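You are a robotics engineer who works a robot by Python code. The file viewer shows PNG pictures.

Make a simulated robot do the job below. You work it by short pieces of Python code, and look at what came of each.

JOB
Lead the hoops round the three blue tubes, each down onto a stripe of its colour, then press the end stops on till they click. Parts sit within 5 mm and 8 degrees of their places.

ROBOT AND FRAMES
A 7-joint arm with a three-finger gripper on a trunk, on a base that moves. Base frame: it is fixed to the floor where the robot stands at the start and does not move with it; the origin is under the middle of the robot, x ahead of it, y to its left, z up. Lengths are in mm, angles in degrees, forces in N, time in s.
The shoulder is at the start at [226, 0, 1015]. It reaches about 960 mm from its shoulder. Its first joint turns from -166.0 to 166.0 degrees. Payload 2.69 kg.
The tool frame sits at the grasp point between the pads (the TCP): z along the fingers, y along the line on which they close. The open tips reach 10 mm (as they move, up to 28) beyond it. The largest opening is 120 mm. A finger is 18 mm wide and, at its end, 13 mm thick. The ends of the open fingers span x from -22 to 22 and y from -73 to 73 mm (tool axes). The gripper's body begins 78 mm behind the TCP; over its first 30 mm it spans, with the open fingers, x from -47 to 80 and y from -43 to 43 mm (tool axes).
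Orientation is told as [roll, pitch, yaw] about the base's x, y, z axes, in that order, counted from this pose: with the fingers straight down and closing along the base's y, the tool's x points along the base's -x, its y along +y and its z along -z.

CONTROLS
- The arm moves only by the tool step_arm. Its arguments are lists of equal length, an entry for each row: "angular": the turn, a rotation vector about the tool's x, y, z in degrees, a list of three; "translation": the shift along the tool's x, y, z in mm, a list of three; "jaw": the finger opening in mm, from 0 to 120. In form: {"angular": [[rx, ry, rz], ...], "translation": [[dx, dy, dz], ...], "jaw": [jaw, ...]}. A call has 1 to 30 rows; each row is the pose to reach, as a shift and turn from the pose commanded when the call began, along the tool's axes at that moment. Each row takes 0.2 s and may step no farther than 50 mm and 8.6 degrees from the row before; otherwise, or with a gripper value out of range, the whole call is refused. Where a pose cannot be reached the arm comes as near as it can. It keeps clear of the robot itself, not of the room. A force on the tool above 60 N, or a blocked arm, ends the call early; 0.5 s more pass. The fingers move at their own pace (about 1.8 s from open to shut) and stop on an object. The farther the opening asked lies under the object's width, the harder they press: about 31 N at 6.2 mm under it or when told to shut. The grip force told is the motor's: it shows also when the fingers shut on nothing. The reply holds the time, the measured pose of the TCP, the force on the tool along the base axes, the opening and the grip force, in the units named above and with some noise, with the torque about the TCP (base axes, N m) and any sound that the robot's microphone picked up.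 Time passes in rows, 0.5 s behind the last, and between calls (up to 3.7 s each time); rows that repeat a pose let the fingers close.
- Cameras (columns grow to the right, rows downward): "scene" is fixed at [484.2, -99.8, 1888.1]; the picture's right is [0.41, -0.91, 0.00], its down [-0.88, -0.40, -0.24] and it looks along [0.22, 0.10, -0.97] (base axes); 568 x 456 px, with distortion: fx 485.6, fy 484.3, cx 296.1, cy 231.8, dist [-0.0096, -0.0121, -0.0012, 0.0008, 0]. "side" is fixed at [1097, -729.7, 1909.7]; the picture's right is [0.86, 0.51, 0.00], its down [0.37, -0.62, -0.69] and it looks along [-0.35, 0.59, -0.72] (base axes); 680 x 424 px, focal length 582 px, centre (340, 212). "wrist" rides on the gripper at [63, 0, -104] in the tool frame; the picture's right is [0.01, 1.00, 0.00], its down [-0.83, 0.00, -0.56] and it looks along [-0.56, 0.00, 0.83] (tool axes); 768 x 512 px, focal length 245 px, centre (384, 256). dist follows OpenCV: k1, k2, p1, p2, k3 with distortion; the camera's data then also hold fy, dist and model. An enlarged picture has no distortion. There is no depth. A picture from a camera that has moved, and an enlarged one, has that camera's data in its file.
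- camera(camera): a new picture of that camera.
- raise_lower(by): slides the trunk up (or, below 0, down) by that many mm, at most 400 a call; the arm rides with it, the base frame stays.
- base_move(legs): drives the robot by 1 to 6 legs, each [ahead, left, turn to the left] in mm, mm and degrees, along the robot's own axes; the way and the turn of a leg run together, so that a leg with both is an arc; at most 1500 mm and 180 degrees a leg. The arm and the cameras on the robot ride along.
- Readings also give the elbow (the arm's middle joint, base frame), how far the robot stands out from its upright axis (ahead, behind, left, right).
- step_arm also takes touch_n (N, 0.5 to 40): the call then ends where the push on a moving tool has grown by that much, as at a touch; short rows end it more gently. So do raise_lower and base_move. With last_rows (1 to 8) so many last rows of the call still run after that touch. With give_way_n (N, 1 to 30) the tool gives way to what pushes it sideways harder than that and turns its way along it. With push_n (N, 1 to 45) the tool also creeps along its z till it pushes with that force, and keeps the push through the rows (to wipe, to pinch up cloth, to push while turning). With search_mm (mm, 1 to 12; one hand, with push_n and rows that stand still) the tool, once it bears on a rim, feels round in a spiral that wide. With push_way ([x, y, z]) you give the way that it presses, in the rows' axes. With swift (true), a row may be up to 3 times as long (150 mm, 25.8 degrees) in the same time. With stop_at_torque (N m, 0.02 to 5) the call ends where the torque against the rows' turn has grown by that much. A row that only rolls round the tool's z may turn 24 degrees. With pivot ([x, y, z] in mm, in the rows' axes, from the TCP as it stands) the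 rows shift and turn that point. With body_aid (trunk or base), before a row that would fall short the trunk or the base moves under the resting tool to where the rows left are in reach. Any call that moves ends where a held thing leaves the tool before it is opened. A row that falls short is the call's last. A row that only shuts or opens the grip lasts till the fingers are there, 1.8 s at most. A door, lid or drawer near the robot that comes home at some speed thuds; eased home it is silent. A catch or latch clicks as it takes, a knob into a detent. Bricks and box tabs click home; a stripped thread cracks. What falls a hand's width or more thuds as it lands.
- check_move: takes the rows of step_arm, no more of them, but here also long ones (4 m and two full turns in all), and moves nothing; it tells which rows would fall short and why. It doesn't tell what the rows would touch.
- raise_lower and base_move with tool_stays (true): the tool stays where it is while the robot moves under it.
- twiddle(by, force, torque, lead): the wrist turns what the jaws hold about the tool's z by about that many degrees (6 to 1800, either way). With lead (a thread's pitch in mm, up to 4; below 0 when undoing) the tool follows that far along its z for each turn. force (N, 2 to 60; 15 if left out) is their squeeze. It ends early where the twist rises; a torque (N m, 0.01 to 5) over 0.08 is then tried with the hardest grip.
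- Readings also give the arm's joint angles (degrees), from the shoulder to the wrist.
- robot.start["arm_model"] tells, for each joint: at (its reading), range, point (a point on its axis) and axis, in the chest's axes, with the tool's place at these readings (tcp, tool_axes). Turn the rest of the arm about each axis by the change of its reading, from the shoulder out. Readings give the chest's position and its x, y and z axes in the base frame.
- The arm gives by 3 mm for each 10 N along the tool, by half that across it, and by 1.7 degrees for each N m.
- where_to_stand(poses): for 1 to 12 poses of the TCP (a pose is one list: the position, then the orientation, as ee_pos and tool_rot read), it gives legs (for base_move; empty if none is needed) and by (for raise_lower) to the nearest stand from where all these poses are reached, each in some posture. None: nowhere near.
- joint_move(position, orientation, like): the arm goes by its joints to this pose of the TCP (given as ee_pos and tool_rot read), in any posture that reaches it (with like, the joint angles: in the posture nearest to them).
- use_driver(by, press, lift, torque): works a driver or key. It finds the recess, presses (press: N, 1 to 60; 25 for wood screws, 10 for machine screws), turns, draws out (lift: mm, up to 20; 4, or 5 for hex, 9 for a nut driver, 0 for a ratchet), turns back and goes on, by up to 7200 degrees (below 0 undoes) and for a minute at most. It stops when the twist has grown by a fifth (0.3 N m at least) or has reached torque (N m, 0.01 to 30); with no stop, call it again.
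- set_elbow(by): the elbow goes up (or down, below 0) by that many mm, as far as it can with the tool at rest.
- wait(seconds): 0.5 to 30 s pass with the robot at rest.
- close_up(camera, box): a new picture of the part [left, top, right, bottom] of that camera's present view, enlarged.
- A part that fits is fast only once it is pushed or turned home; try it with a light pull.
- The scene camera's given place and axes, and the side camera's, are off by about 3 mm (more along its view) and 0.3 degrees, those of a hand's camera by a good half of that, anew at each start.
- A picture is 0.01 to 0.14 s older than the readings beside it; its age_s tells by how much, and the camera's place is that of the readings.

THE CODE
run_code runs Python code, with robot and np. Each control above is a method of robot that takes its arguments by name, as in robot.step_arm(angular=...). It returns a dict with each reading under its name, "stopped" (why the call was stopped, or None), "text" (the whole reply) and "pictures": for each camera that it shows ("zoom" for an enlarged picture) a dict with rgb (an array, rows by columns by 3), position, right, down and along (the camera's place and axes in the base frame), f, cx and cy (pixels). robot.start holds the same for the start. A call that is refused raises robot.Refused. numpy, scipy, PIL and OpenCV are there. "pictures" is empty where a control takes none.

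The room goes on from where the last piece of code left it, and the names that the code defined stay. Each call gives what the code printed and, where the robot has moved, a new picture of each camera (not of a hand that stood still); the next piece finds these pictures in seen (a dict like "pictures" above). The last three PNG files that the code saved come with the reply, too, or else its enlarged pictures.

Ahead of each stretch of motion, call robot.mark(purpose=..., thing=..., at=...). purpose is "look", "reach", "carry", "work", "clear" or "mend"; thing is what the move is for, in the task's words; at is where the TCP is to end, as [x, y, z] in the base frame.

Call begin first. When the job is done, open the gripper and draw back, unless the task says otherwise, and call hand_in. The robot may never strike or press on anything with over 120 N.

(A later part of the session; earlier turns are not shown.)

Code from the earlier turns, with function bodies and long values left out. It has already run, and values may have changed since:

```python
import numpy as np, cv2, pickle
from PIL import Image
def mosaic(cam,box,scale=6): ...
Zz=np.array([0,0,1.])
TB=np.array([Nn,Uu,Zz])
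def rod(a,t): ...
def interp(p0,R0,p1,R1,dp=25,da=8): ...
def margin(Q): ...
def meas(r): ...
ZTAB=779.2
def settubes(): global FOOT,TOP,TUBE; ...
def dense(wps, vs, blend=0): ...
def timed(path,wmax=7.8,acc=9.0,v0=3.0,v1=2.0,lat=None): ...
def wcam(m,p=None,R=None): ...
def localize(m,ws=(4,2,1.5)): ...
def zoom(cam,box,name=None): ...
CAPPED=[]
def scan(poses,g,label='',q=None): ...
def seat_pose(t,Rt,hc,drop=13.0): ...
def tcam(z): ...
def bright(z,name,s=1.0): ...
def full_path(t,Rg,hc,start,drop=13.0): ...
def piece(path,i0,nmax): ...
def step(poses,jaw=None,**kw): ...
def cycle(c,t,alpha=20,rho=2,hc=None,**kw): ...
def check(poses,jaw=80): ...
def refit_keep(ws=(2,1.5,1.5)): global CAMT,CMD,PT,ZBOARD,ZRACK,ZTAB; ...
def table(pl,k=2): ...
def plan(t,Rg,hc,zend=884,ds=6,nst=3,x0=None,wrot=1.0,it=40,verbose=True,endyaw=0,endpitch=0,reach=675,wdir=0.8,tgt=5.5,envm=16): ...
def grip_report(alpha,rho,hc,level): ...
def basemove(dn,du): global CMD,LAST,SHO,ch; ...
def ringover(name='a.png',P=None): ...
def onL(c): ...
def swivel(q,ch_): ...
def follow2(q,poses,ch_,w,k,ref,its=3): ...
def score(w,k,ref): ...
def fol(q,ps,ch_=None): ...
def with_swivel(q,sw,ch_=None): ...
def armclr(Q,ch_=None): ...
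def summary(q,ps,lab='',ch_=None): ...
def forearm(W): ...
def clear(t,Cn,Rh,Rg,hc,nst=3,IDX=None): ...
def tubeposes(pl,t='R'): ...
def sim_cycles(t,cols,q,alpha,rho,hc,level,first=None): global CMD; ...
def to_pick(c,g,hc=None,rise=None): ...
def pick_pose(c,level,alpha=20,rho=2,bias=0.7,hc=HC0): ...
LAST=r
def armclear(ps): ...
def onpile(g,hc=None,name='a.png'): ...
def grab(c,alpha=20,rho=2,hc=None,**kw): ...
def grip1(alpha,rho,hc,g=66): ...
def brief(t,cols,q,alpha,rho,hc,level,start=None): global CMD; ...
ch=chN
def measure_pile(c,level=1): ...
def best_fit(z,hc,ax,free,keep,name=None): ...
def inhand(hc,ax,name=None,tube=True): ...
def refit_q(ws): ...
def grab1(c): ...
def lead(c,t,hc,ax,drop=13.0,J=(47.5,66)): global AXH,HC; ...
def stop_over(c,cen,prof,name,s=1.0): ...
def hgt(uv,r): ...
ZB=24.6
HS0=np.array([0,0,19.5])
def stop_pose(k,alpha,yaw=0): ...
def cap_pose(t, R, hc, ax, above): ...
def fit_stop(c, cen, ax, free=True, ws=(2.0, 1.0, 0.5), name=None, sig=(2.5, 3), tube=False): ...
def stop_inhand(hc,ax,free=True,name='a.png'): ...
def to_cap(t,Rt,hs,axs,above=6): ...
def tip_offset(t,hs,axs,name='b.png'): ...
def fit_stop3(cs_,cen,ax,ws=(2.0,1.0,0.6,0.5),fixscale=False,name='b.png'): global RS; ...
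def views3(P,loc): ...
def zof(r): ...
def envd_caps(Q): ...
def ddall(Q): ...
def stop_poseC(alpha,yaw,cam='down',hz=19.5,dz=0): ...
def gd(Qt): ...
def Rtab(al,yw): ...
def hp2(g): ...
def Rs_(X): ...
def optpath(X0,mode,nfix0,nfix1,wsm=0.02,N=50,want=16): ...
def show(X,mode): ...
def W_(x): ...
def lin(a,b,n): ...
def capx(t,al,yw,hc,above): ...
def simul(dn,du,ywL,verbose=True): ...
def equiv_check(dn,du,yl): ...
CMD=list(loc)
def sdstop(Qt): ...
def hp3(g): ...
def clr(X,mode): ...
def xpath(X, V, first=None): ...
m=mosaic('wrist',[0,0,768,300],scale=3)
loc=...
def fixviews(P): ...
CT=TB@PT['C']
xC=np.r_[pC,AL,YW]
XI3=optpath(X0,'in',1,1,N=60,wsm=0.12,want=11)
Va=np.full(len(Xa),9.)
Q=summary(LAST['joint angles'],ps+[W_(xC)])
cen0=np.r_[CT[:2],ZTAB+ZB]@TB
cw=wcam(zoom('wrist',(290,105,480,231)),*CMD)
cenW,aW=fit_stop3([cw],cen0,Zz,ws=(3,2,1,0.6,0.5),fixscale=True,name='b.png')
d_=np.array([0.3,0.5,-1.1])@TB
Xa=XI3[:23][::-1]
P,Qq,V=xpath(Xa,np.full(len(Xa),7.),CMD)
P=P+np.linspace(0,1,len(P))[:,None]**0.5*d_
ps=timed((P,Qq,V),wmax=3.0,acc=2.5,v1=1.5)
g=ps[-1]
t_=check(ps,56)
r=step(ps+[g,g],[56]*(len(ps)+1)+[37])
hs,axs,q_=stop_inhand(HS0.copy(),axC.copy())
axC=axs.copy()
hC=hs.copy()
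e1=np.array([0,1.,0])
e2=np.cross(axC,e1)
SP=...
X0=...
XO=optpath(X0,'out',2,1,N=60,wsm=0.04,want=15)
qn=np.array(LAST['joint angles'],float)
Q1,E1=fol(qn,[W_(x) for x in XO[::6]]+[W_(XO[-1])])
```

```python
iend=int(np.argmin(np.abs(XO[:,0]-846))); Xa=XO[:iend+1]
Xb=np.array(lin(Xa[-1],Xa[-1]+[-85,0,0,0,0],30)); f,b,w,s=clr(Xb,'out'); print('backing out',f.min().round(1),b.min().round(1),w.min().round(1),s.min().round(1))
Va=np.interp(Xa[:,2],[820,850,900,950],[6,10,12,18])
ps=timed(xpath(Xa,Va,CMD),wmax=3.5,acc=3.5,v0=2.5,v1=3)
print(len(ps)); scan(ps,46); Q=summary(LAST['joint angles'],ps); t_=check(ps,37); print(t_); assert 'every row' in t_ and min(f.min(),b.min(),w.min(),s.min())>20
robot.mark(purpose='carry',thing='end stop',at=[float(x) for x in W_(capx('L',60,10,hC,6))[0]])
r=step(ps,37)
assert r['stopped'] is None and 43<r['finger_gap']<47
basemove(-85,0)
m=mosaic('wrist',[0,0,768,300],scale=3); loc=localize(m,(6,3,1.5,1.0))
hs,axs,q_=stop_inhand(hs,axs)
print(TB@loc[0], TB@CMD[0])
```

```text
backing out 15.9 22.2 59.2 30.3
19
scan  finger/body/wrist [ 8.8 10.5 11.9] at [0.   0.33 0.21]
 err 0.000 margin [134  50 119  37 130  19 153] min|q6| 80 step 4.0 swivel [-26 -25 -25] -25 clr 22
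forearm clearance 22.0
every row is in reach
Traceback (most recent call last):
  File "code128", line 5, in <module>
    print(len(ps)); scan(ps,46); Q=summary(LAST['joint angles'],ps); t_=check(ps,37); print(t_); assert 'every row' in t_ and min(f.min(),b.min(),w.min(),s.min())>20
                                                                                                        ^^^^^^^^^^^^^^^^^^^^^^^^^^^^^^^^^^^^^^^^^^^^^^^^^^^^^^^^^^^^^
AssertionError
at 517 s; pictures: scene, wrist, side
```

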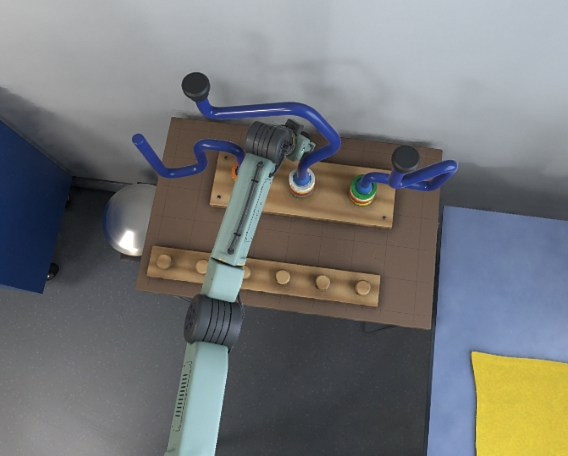

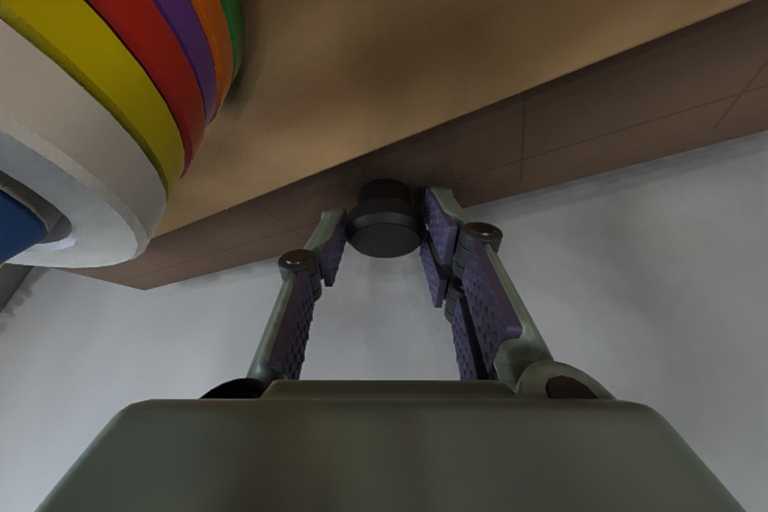

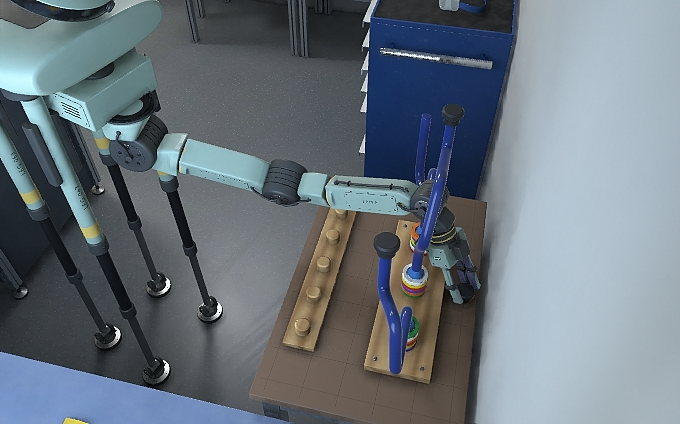

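```python
iend=int(np.argmin(np.abs(XO[:,0]-828))); Xa=XO[:iend+1].copy()
w_=np.clip((np.arange(len(Xa))-80)/(len(Xa)-81),0,1)**2; Xa+=w_[:,None]*[0,2,6,0,0]
f,b,w,s=clr(Xa[60:],'out'); print('lift',f.min().round(1),b.min().round(1),w.min().round(1),s.min().round(1),Xa[-1].round(1))
Xb=np.array(lin(Xa[-1],Xa[-1]+[-85,0,0,0,0],30)); f,b,w,s=clr(Xb,'out'); print('backing out',f.min().round(1),b.min().round(1),w.min().round(1),s.min().round(1))
Va=np.interp(Xa[:,2],[820,850,900,950],[6,10,12,18])
ps=timed(xpath(Xa,Va,CMD),wmax=3.5,acc=3.5,v0=2.5,v1=3)
print(len(ps)); scan(ps,46); Q=summary(LAST['joint angles'],ps); t_=check(ps,37); print(t_); assert 'every row' in t_ and min(f.min(),b.min(),w.min(),s.min())>20
robot.mark(purpose='carry',thing='end stop',at=[float(x) for x in W_(capx('L',60,10,hC,6))[0]])
r=step(ps,37)
assert r['stopped'] is None and 43<r['finger_gap']<47
basemove(-85,0)
m=mosaic('wrist',[0,0,768,300],scale=3); loc=localize(m,(6,3,1.5,1.0))
hs,axs,q_=stop_inhand(hs,axs)
print(TB@loc[0], TB@CMD[0])
```

```text
lift 30.6 17.3 23.2 36.6 [ 828.1 -135.9 1002.3   42.1   -0.3]
backing out 25.0 30.0 72.7 38.2
20
scan  finger/body/wrist [ 8.9 10.5 11.9] at [0.   0.31 0.18]
 err 0.000 margin [133  50 119  37 130  15 151] min|q6| 80 step 4.0 swivel [-26 -25 -25] -26 clr 22
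forearm clearance 22.1
every row is in reach
t522 n20 err [-0.2  0.4 -0.1] [-0.  -0.2  0. ] F [-0.1 -0.5 -0.8] gap 44.9 30.0 q [-32  65  28  90 -18 -99 -21]
None [-172.7, -66.4, -0.0] [-31.4, 64.7, 28.4, 89.7, -18.5, -99.4, -21.4] [349.8, 92.0, 889.1]
shoulder [  30.49  -80.84 1014.97] read-cmd [ 0.4  -0.67  0.72]
loc 764 res 0.15 tool-cmd [ 0.  -0.6 -0.3] [ 0.01 -0.15 -0.14]
stop in hand [-0.66  0.02 19.01] alpha 60.7 roll 0.2 q 0.87
[ 743.78 -135.97 1001.98] [ 743.74 -135.41 1002.28]
at 523 s; pictures: scene, wrist, side, a.png
```

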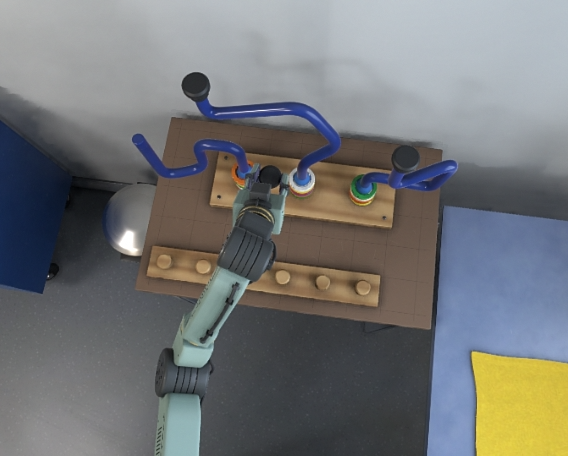

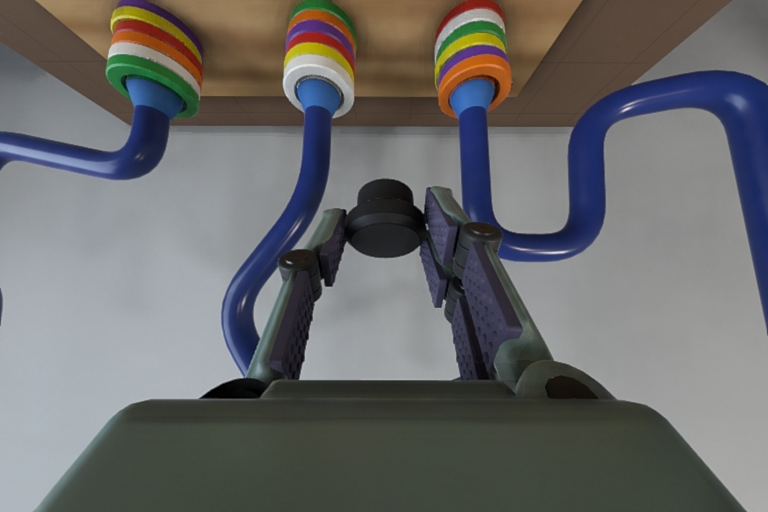

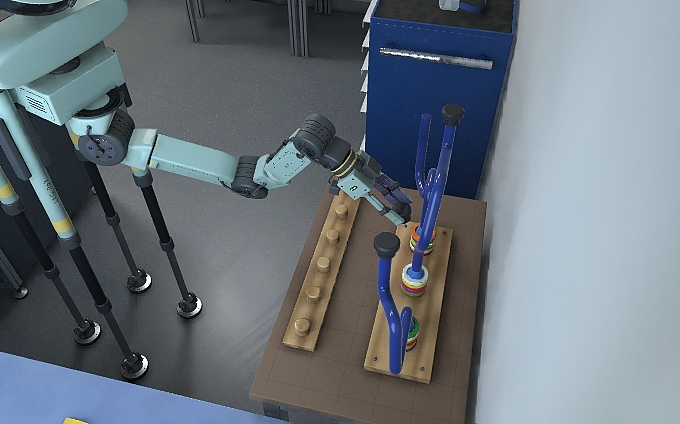

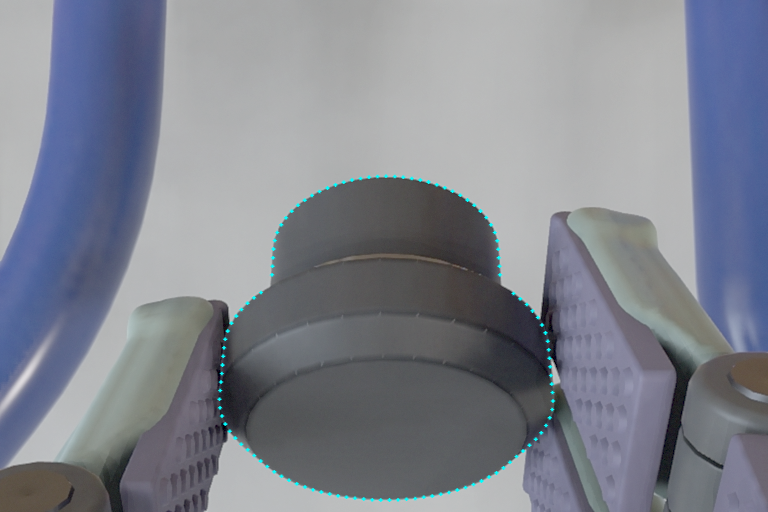

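```python
CMD=list(loc)
e=cap_pose('L',TB.T@Rtab(60.7,8),hs,axs,6); et=TB@e[0]
wp=[tuple(CMD),W_([744,-25,1100,45,3]),W_([et[0]-6,et[1]-42,et[2]+15,55,7]),(e[0]+Zz*12,e[1]),e]
ps=timed(dense(wp,[36,30,18,7],10),acc=7,v1=1.5)
scan(ps,46); Q=summary(LAST['joint angles'],ps+[(e[0]-Zz*24,e[1])]); print(Q[:,5].round(),Q[-1].round()); t_=check(ps+[(e[0]-Zz*24,e[1])],37); print(len(ps),t_)
prev=tuple(CMD); allp=[]
for p in ps: allp+=interp(*prev,*p,6,3); prev=p
dd_=[ddall(p+SP@R.T).min() for p,R in allp]; print(np.round(dd_[::3]))
```

```text
scan  finger/body/wrist [ 18.3  53.1 128.1] at [0.98 0.75 0.67]
 err 0.000 margin [124  24 119  32 138   9 151] min|q6| 100 step 8.0 swivel [-26 -23] -22 clr 134
[-100. -100. -101. -102. -104. -105. -106. -106. -106. -106. -105. -103. -102. -102. -102. -103.] [ -40.   95.   20.   41.  -26. -103.   -2.]
15 every row is in reach
[57. 49. 45. 41. 41. 42. 47. 45. 41. 39. 39. 40. 44. 42. 29. 17.  9.  9.  7.]
at 523 s; pictures: scene, wrist, side
```

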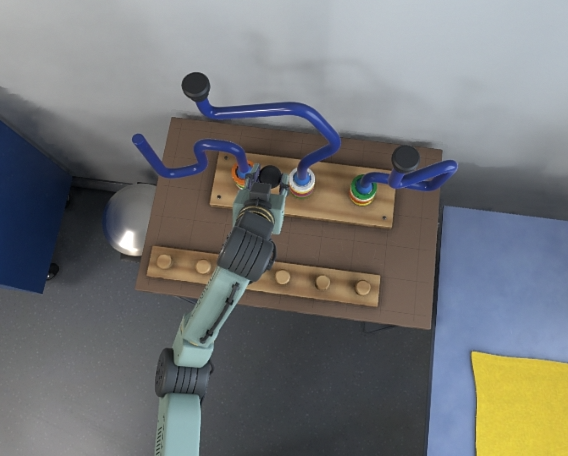

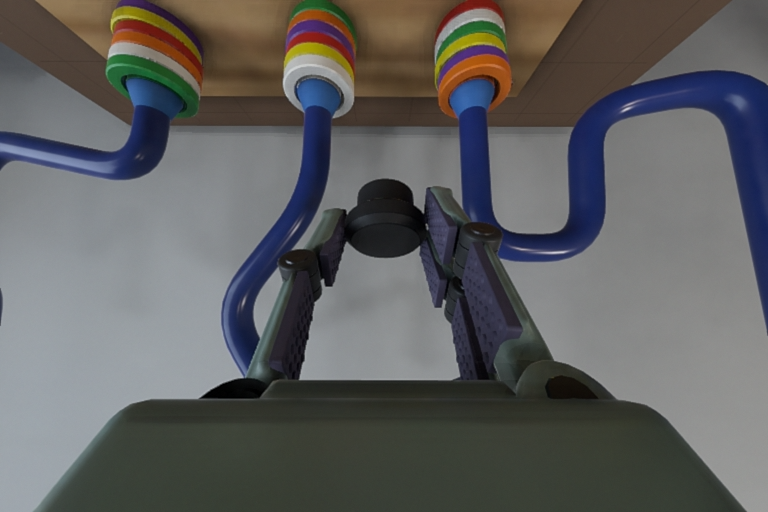

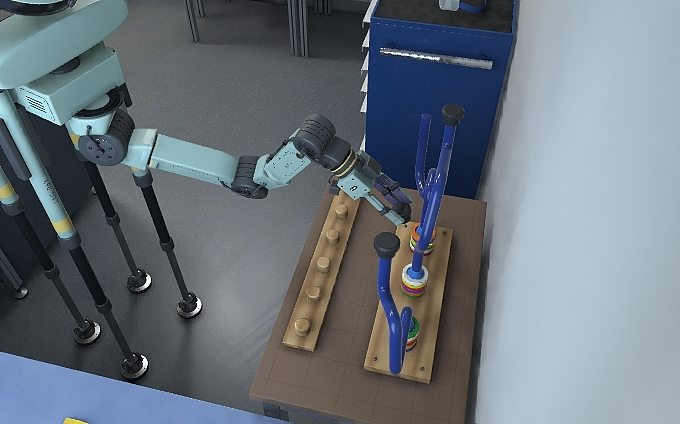

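```python
robot.mark(purpose='carry',thing='end stop',at=[float(x) for x in e[0]])
r=step(ps,37)
hs,axs,q_=stop_inhand(hs,axs)
loc,off,a=tip_offset('L',hs,axs)
cen=loc[0]+loc[1]@hs
cen,a=fit_stop3(views3(cen,loc),cen,loc[1]@axs)
off=cen-a*ZB-TOP['L']; print('off',(TB@off).round(2),'lean',np.degrees(TB@a)[:2].round(1), 'loc-cmd',(TB@(loc[0]-CMD[0])).round(2))
```

```text
t527 n15 err [ 1.6  1.2 -0.1] [-0.2 -0.   0. ] F [ 0.4  0.5 -0.3] gap 44.9 30.4 q [ -38  100   18   33  -24 -102    0]
stop in hand [-0.66  0.04 18.98] alpha 60.6 roll 0.1 q 0.86
loc 719 res 0.30 tool-cmd [-0.2 -0.1 -0.2] [-0.18  0.1  -0.05]
mouth - end [-0.34 -0.23  5.8 ] lean [0.2 0.1]
scale 1.002 inliers 0.68
off [-0.76 -0.3   5.98] lean [0.4 0.2] loc-cmd [-0.23 -0.12 -0.21]
at 527 s; pictures: scene, wrist, side, a.png, b.png
```

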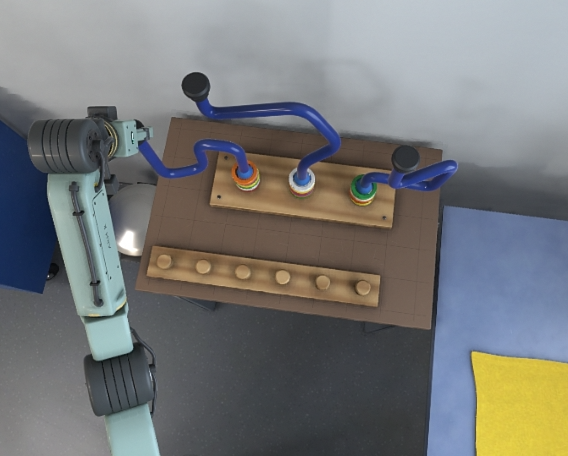

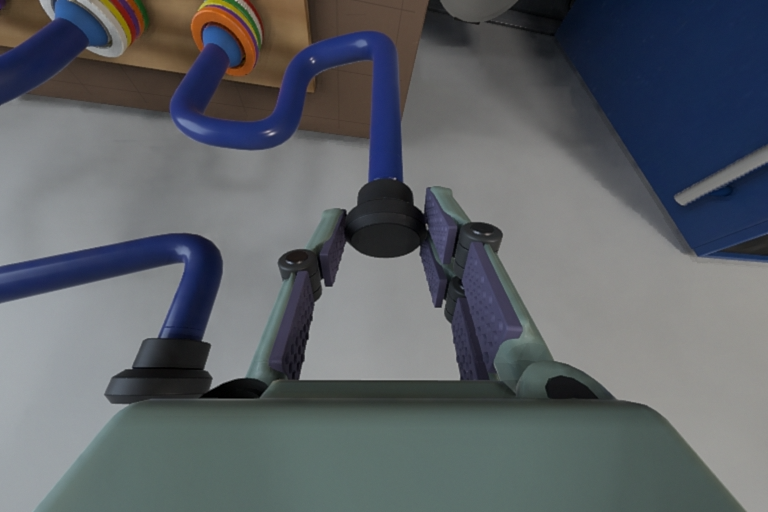

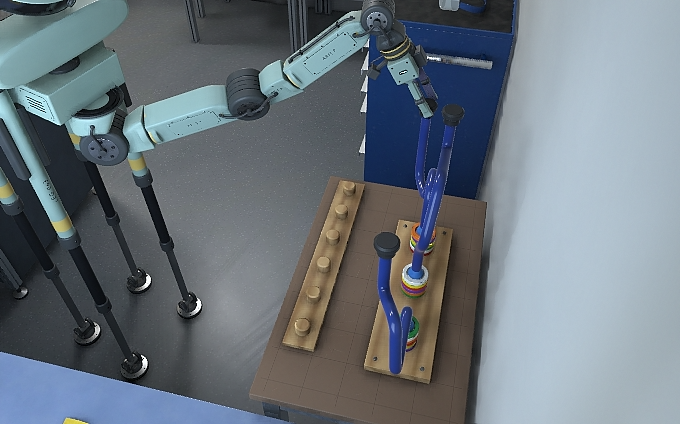

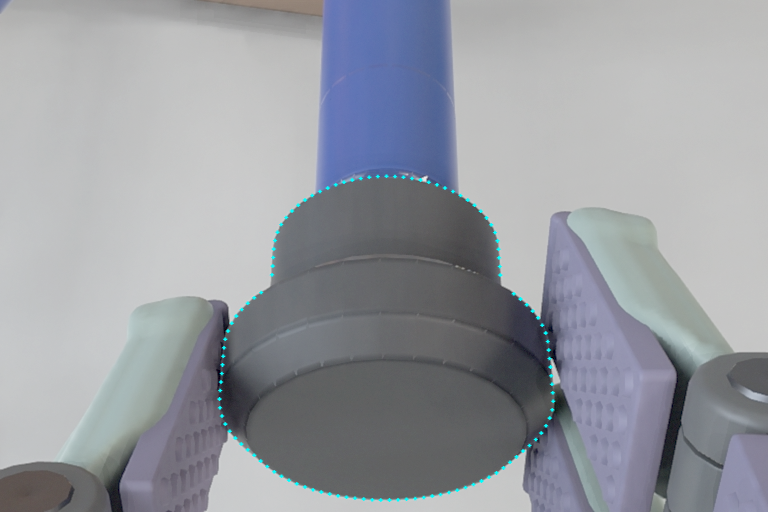

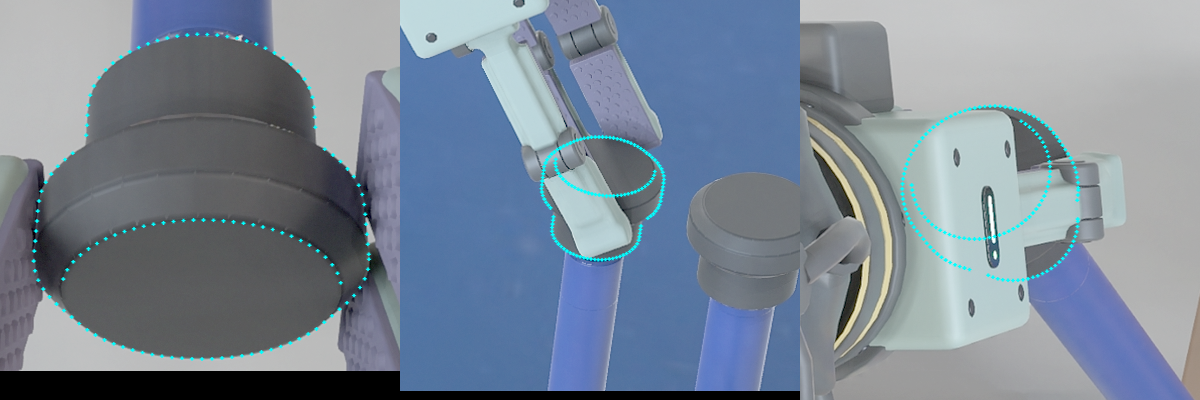

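```python
p0=CMD[0]-0.8*off*[1,1,0]; R0=CMD[1].copy()
zs=[1.5,3.5,5,6.5,8,10,12,14,16,18,20,21.5,23,24.5,26,27.5,29,30]
ps=[(p0-Zz*z,R0) for z in zs]
robot.mark(purpose='work',thing='end stop',at=[float(x) for x in p0-Zz*22])
m0=meas(LAST)[0].copy()
r=step(ps,37,touch_n=7)
print('travel',(TB@(meas(r)[0]-m0)).round(1))
z=zoom('wrist',(290,135,480,261),'a.png')
```

```text
STOPPED stopped in row 16: the force on the tool changed by as much as was asked; the commanded pose now lies on the row's line, as far along as the tool got
t530 n18 err [0. 0. 0.] [0. 0. 0.] F [ 0.1 -0.   0.7] gap 44.9 30.0 q [ -39   95   18   40  -24 -103   -1]  heard: snap stopped in row 16: the force on the tool changed by as much as was asked; the commanded pose now lies on the row's line, as far along as the tool got
travel [  0.1  -0.3 -20.6]
at 530 s; pictures: scene, wrist, side, a.png
```

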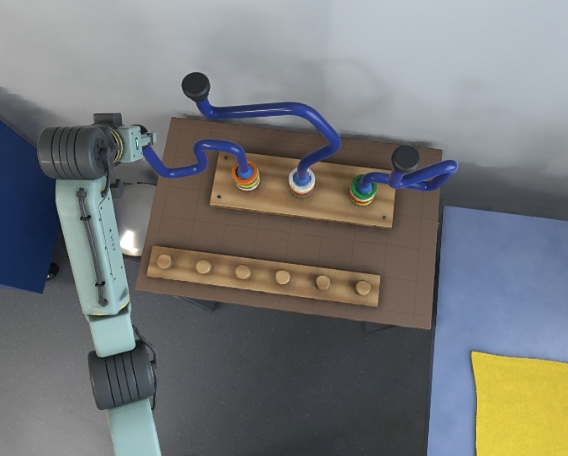

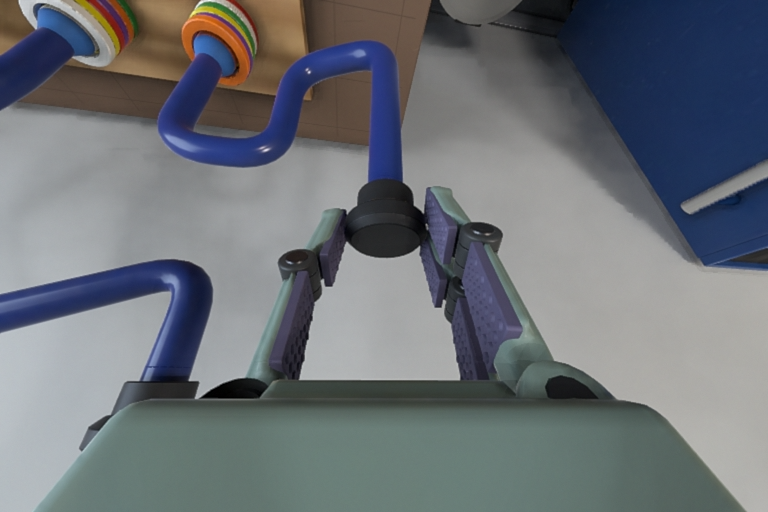

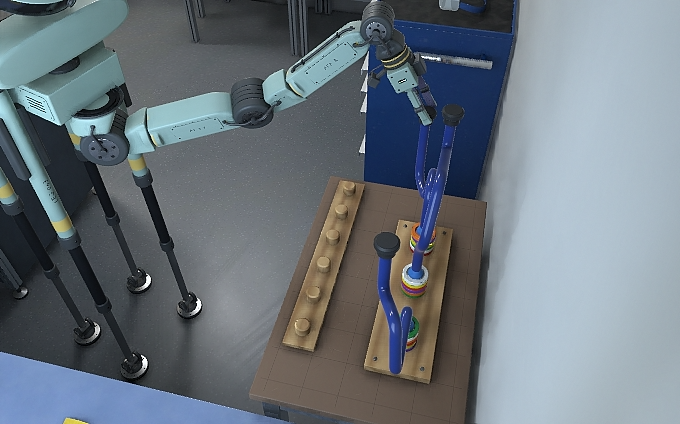

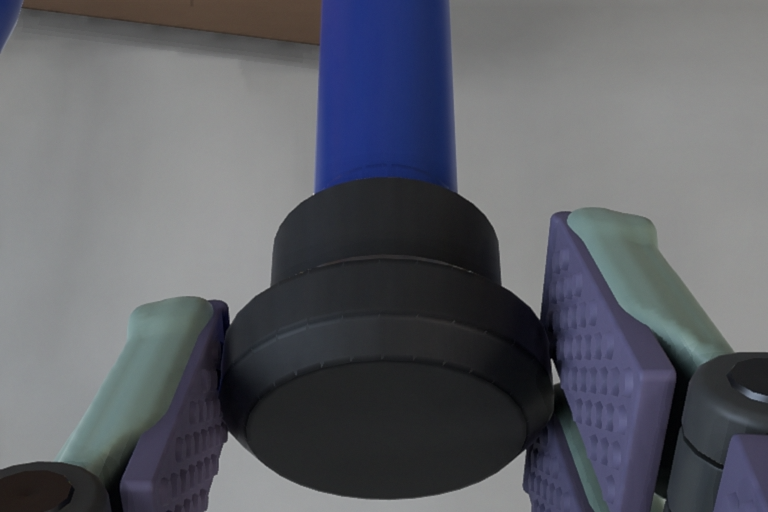

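```python
hs,axs,q_=stop_inhand(hs,axs)
loc,off,a=tip_offset('L',hs,axs)
pn,Rn=CMD[0].copy(),CMD[1].copy(); m1=meas(LAST)[0].copy()
robot.mark(purpose='work',thing='end stop',at=[float(x) for x in pn+Zz*3])
r=step([(pn+Zz*1.5,Rn),(pn+Zz*3,Rn),(pn+Zz*3,Rn)],37)
print('travel',(TB@(meas(r)[0]-m1)).round(1), r['contact_force'])
z=zoom('wrist',(290,135,480,261),'a.png')
```

```text
stop in hand [-0.71  0.05 19.01] alpha 60.3 roll 0.2 q 0.89
loc 647 res 0.30 tool-cmd [-1.4 -0.7 -1.2] [ 0.05  0.12 -0.1 ]
mouth - end [  0.27   0.06 -15.79] lean [0.3 0.2]
t531 n3 err [ 0.1  0.1 -2.9] [0.  0.5 0. ] F [-6.3 -2.2 -6. ] gap 44.9 30.0 q [ -39   96   18   38  -24 -103   -1]
travel [0.1 0.1 0.1] [-5.4, -3.9, -6.0]
at 531 s; pictures: scene, wrist, side, b.png, a.png
```

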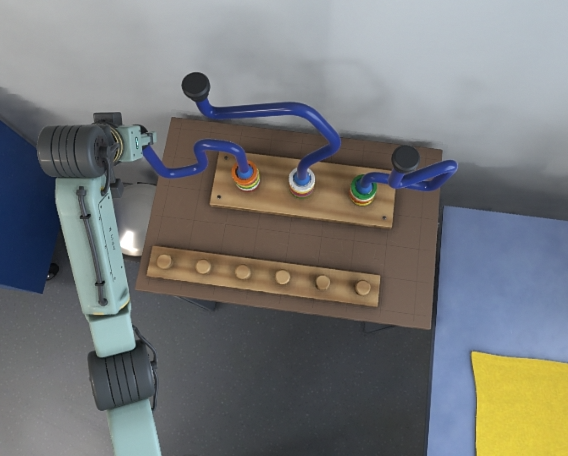

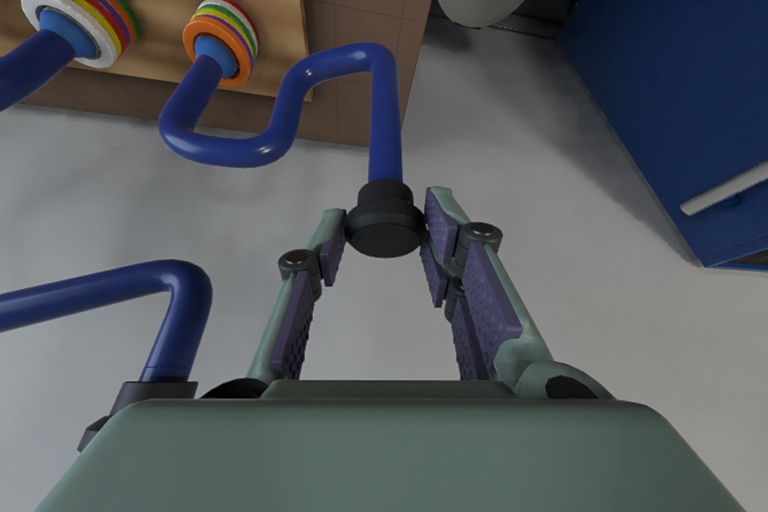

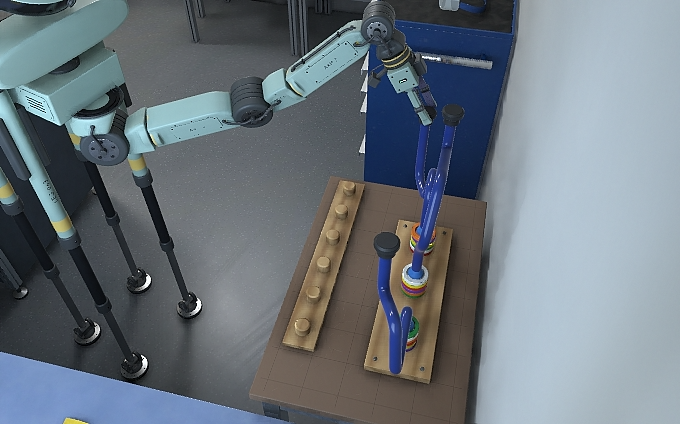

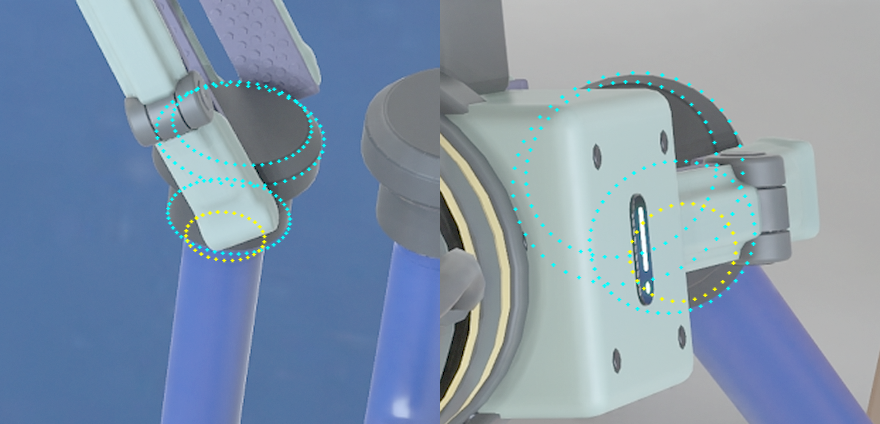

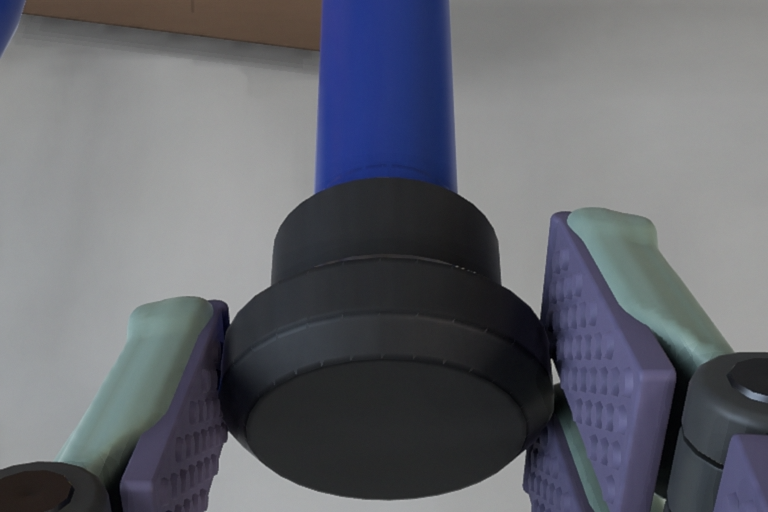

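```python
CAPPED.append('L')
p=pn+Zz*0.2; R=Rn; bk=-R[:,2]*[1,1,0]; bk/=np.linalg.norm(bk)
endp=W_([610,60,1080,36,0])
Rm=rod(R[:,1],np.radians(-8))@R
if Rm[2,2]<R[2,2]: Rm=rod(R[:,1],np.radians(8))@R
ps=timed(dense([(p,R),(p+bk*50+Zz*6,Rm),endp],[16,30],8),acc=6)
scan(ps,70); Q=summary(LAST['joint angles'],ps); t_=check([(p,R)]+ps,70); print(len(ps),t_); assert 'every row' in t_
robot.mark(purpose='clear',thing='end stop',at=[float(x) for x in endp[0]])
r=step([(p,R),(p,R)]+ps,[37,70]+[70]*len(ps))
z1=zoom('side',(350,80,500,390),'a.png'); z2=zoom('scene',(115,55,475,255),'b.png'); z3=zoom('wrist',(0,0,480,320),'c.png')
```

```text
scan  finger/body/wrist [ 12.   33.5 122.6] at [0.06 0.   0.  ]
 err 0.000 margin [116  30 129  35 134   0 164] min|q6| 104 step 9.0 swivel [-20 -14] -12 clr 163
12 every row is in reach
t535 n14 err [-2.1  1.8 -0.3] [0.3 0.1 0.1] F [-0.8  1.  -0.3] gap 69.5 0.0 q [ -58   64   24  112  -39 -109  -15]
at 535 s; pictures: scene, wrist, side, a.png, b.png, c.png
```

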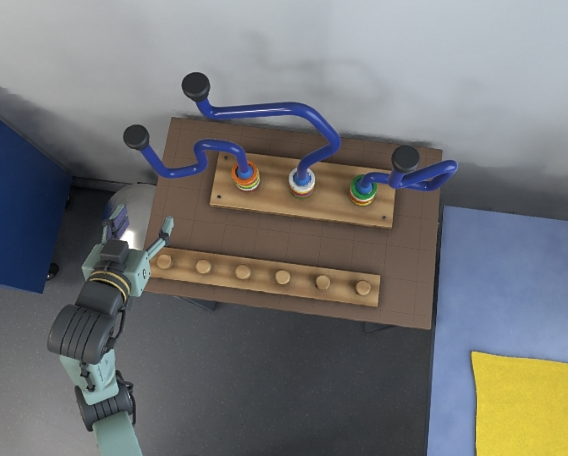

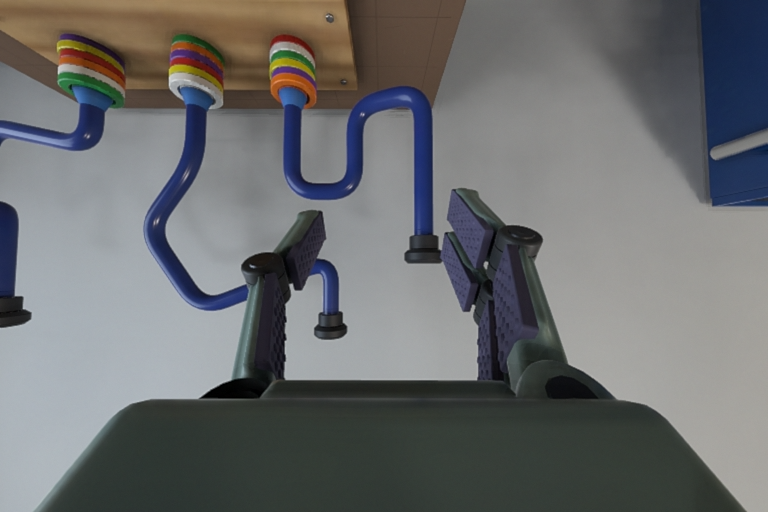

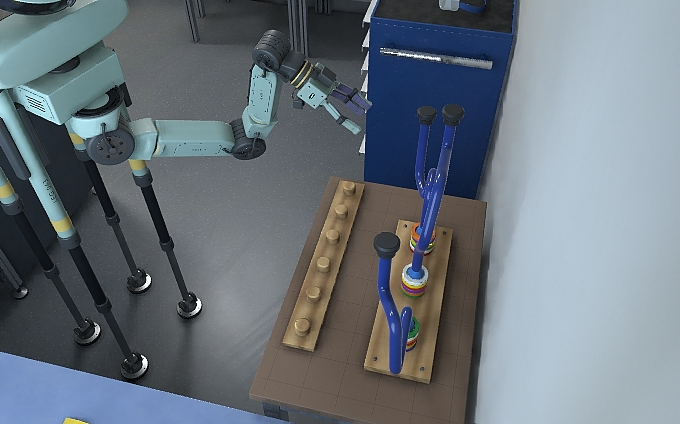

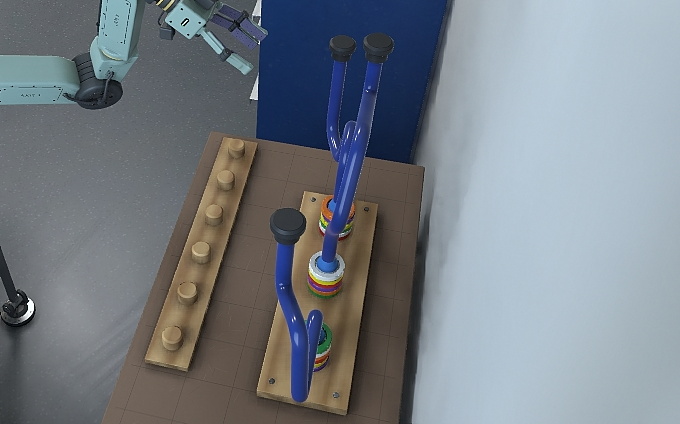

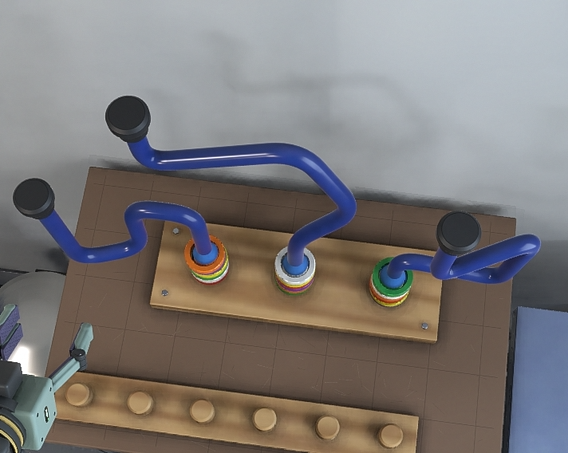

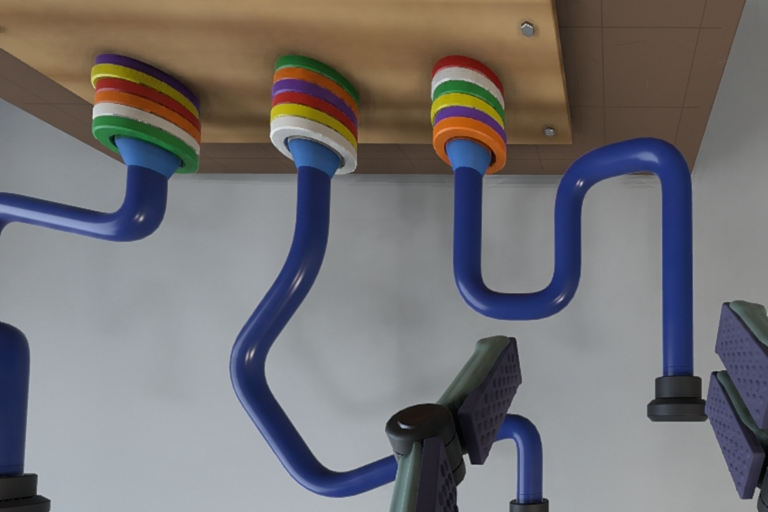

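```python
S0=robot.start['pictures']; 
nS=robot.camera(camera='scene')['pictures']['scene']['rgb']; nD=robot.camera(camera='side')['pictures']['side']['rgb']
Image.fromarray(np.hstack([S0['scene']['rgb'],nS])).save('a.png')
Image.fromarray(np.hstack([S0['side']['rgb'],nD])).save('b.png')
def cr(im,box,s): return cv2.resize(im[box[1]:box[3],box[0]:box[2]],None,fx=s,fy=s,interpolation=cv2.INTER_CUBIC)
Image.fromarray(np.vstack([cr(S0['scene']['rgb'],(222,155,392,215),7),cr(nS,(222,155,392,215),7)])).save('c.png')
```

```text
at 535 s; pictures: a.png, b.png, c.png
```

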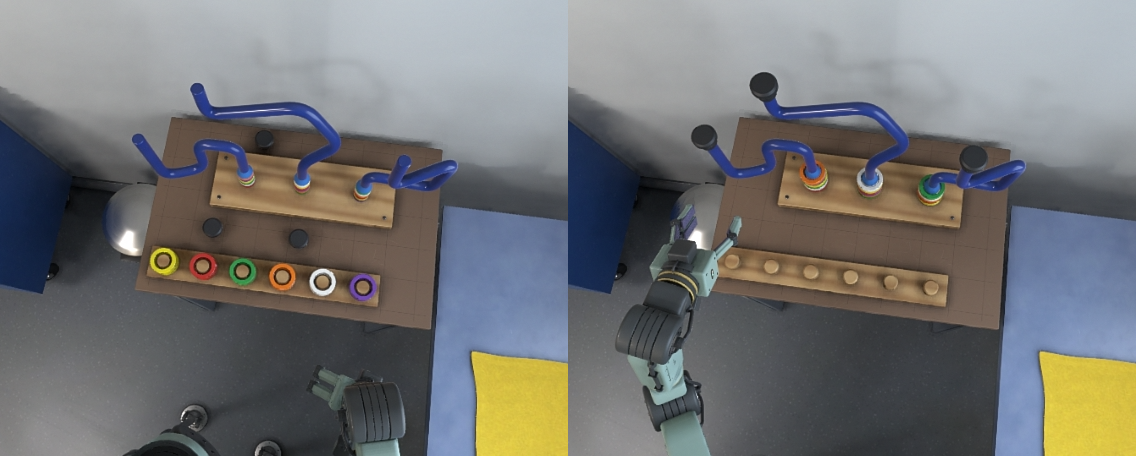

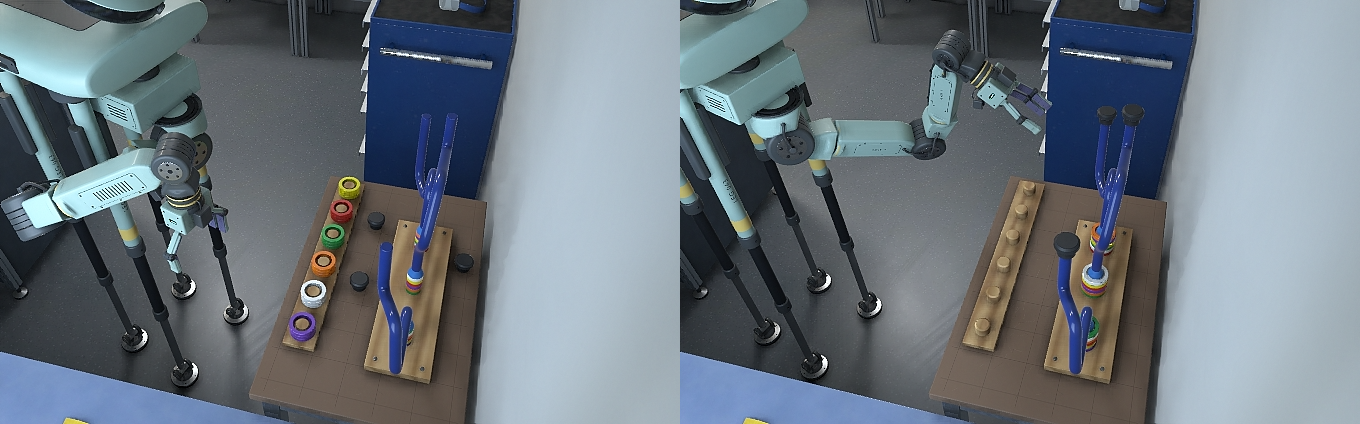

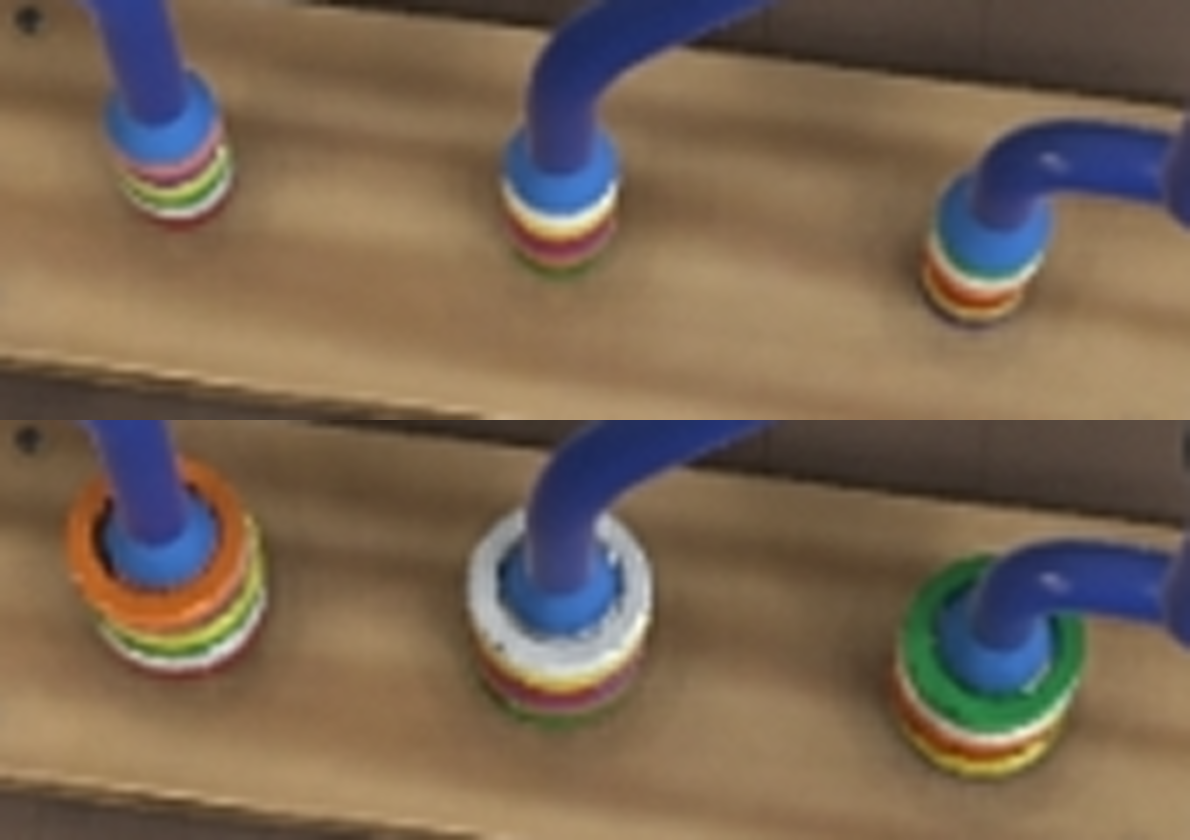

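Request:
hand_in()

```text
Handed in.
```

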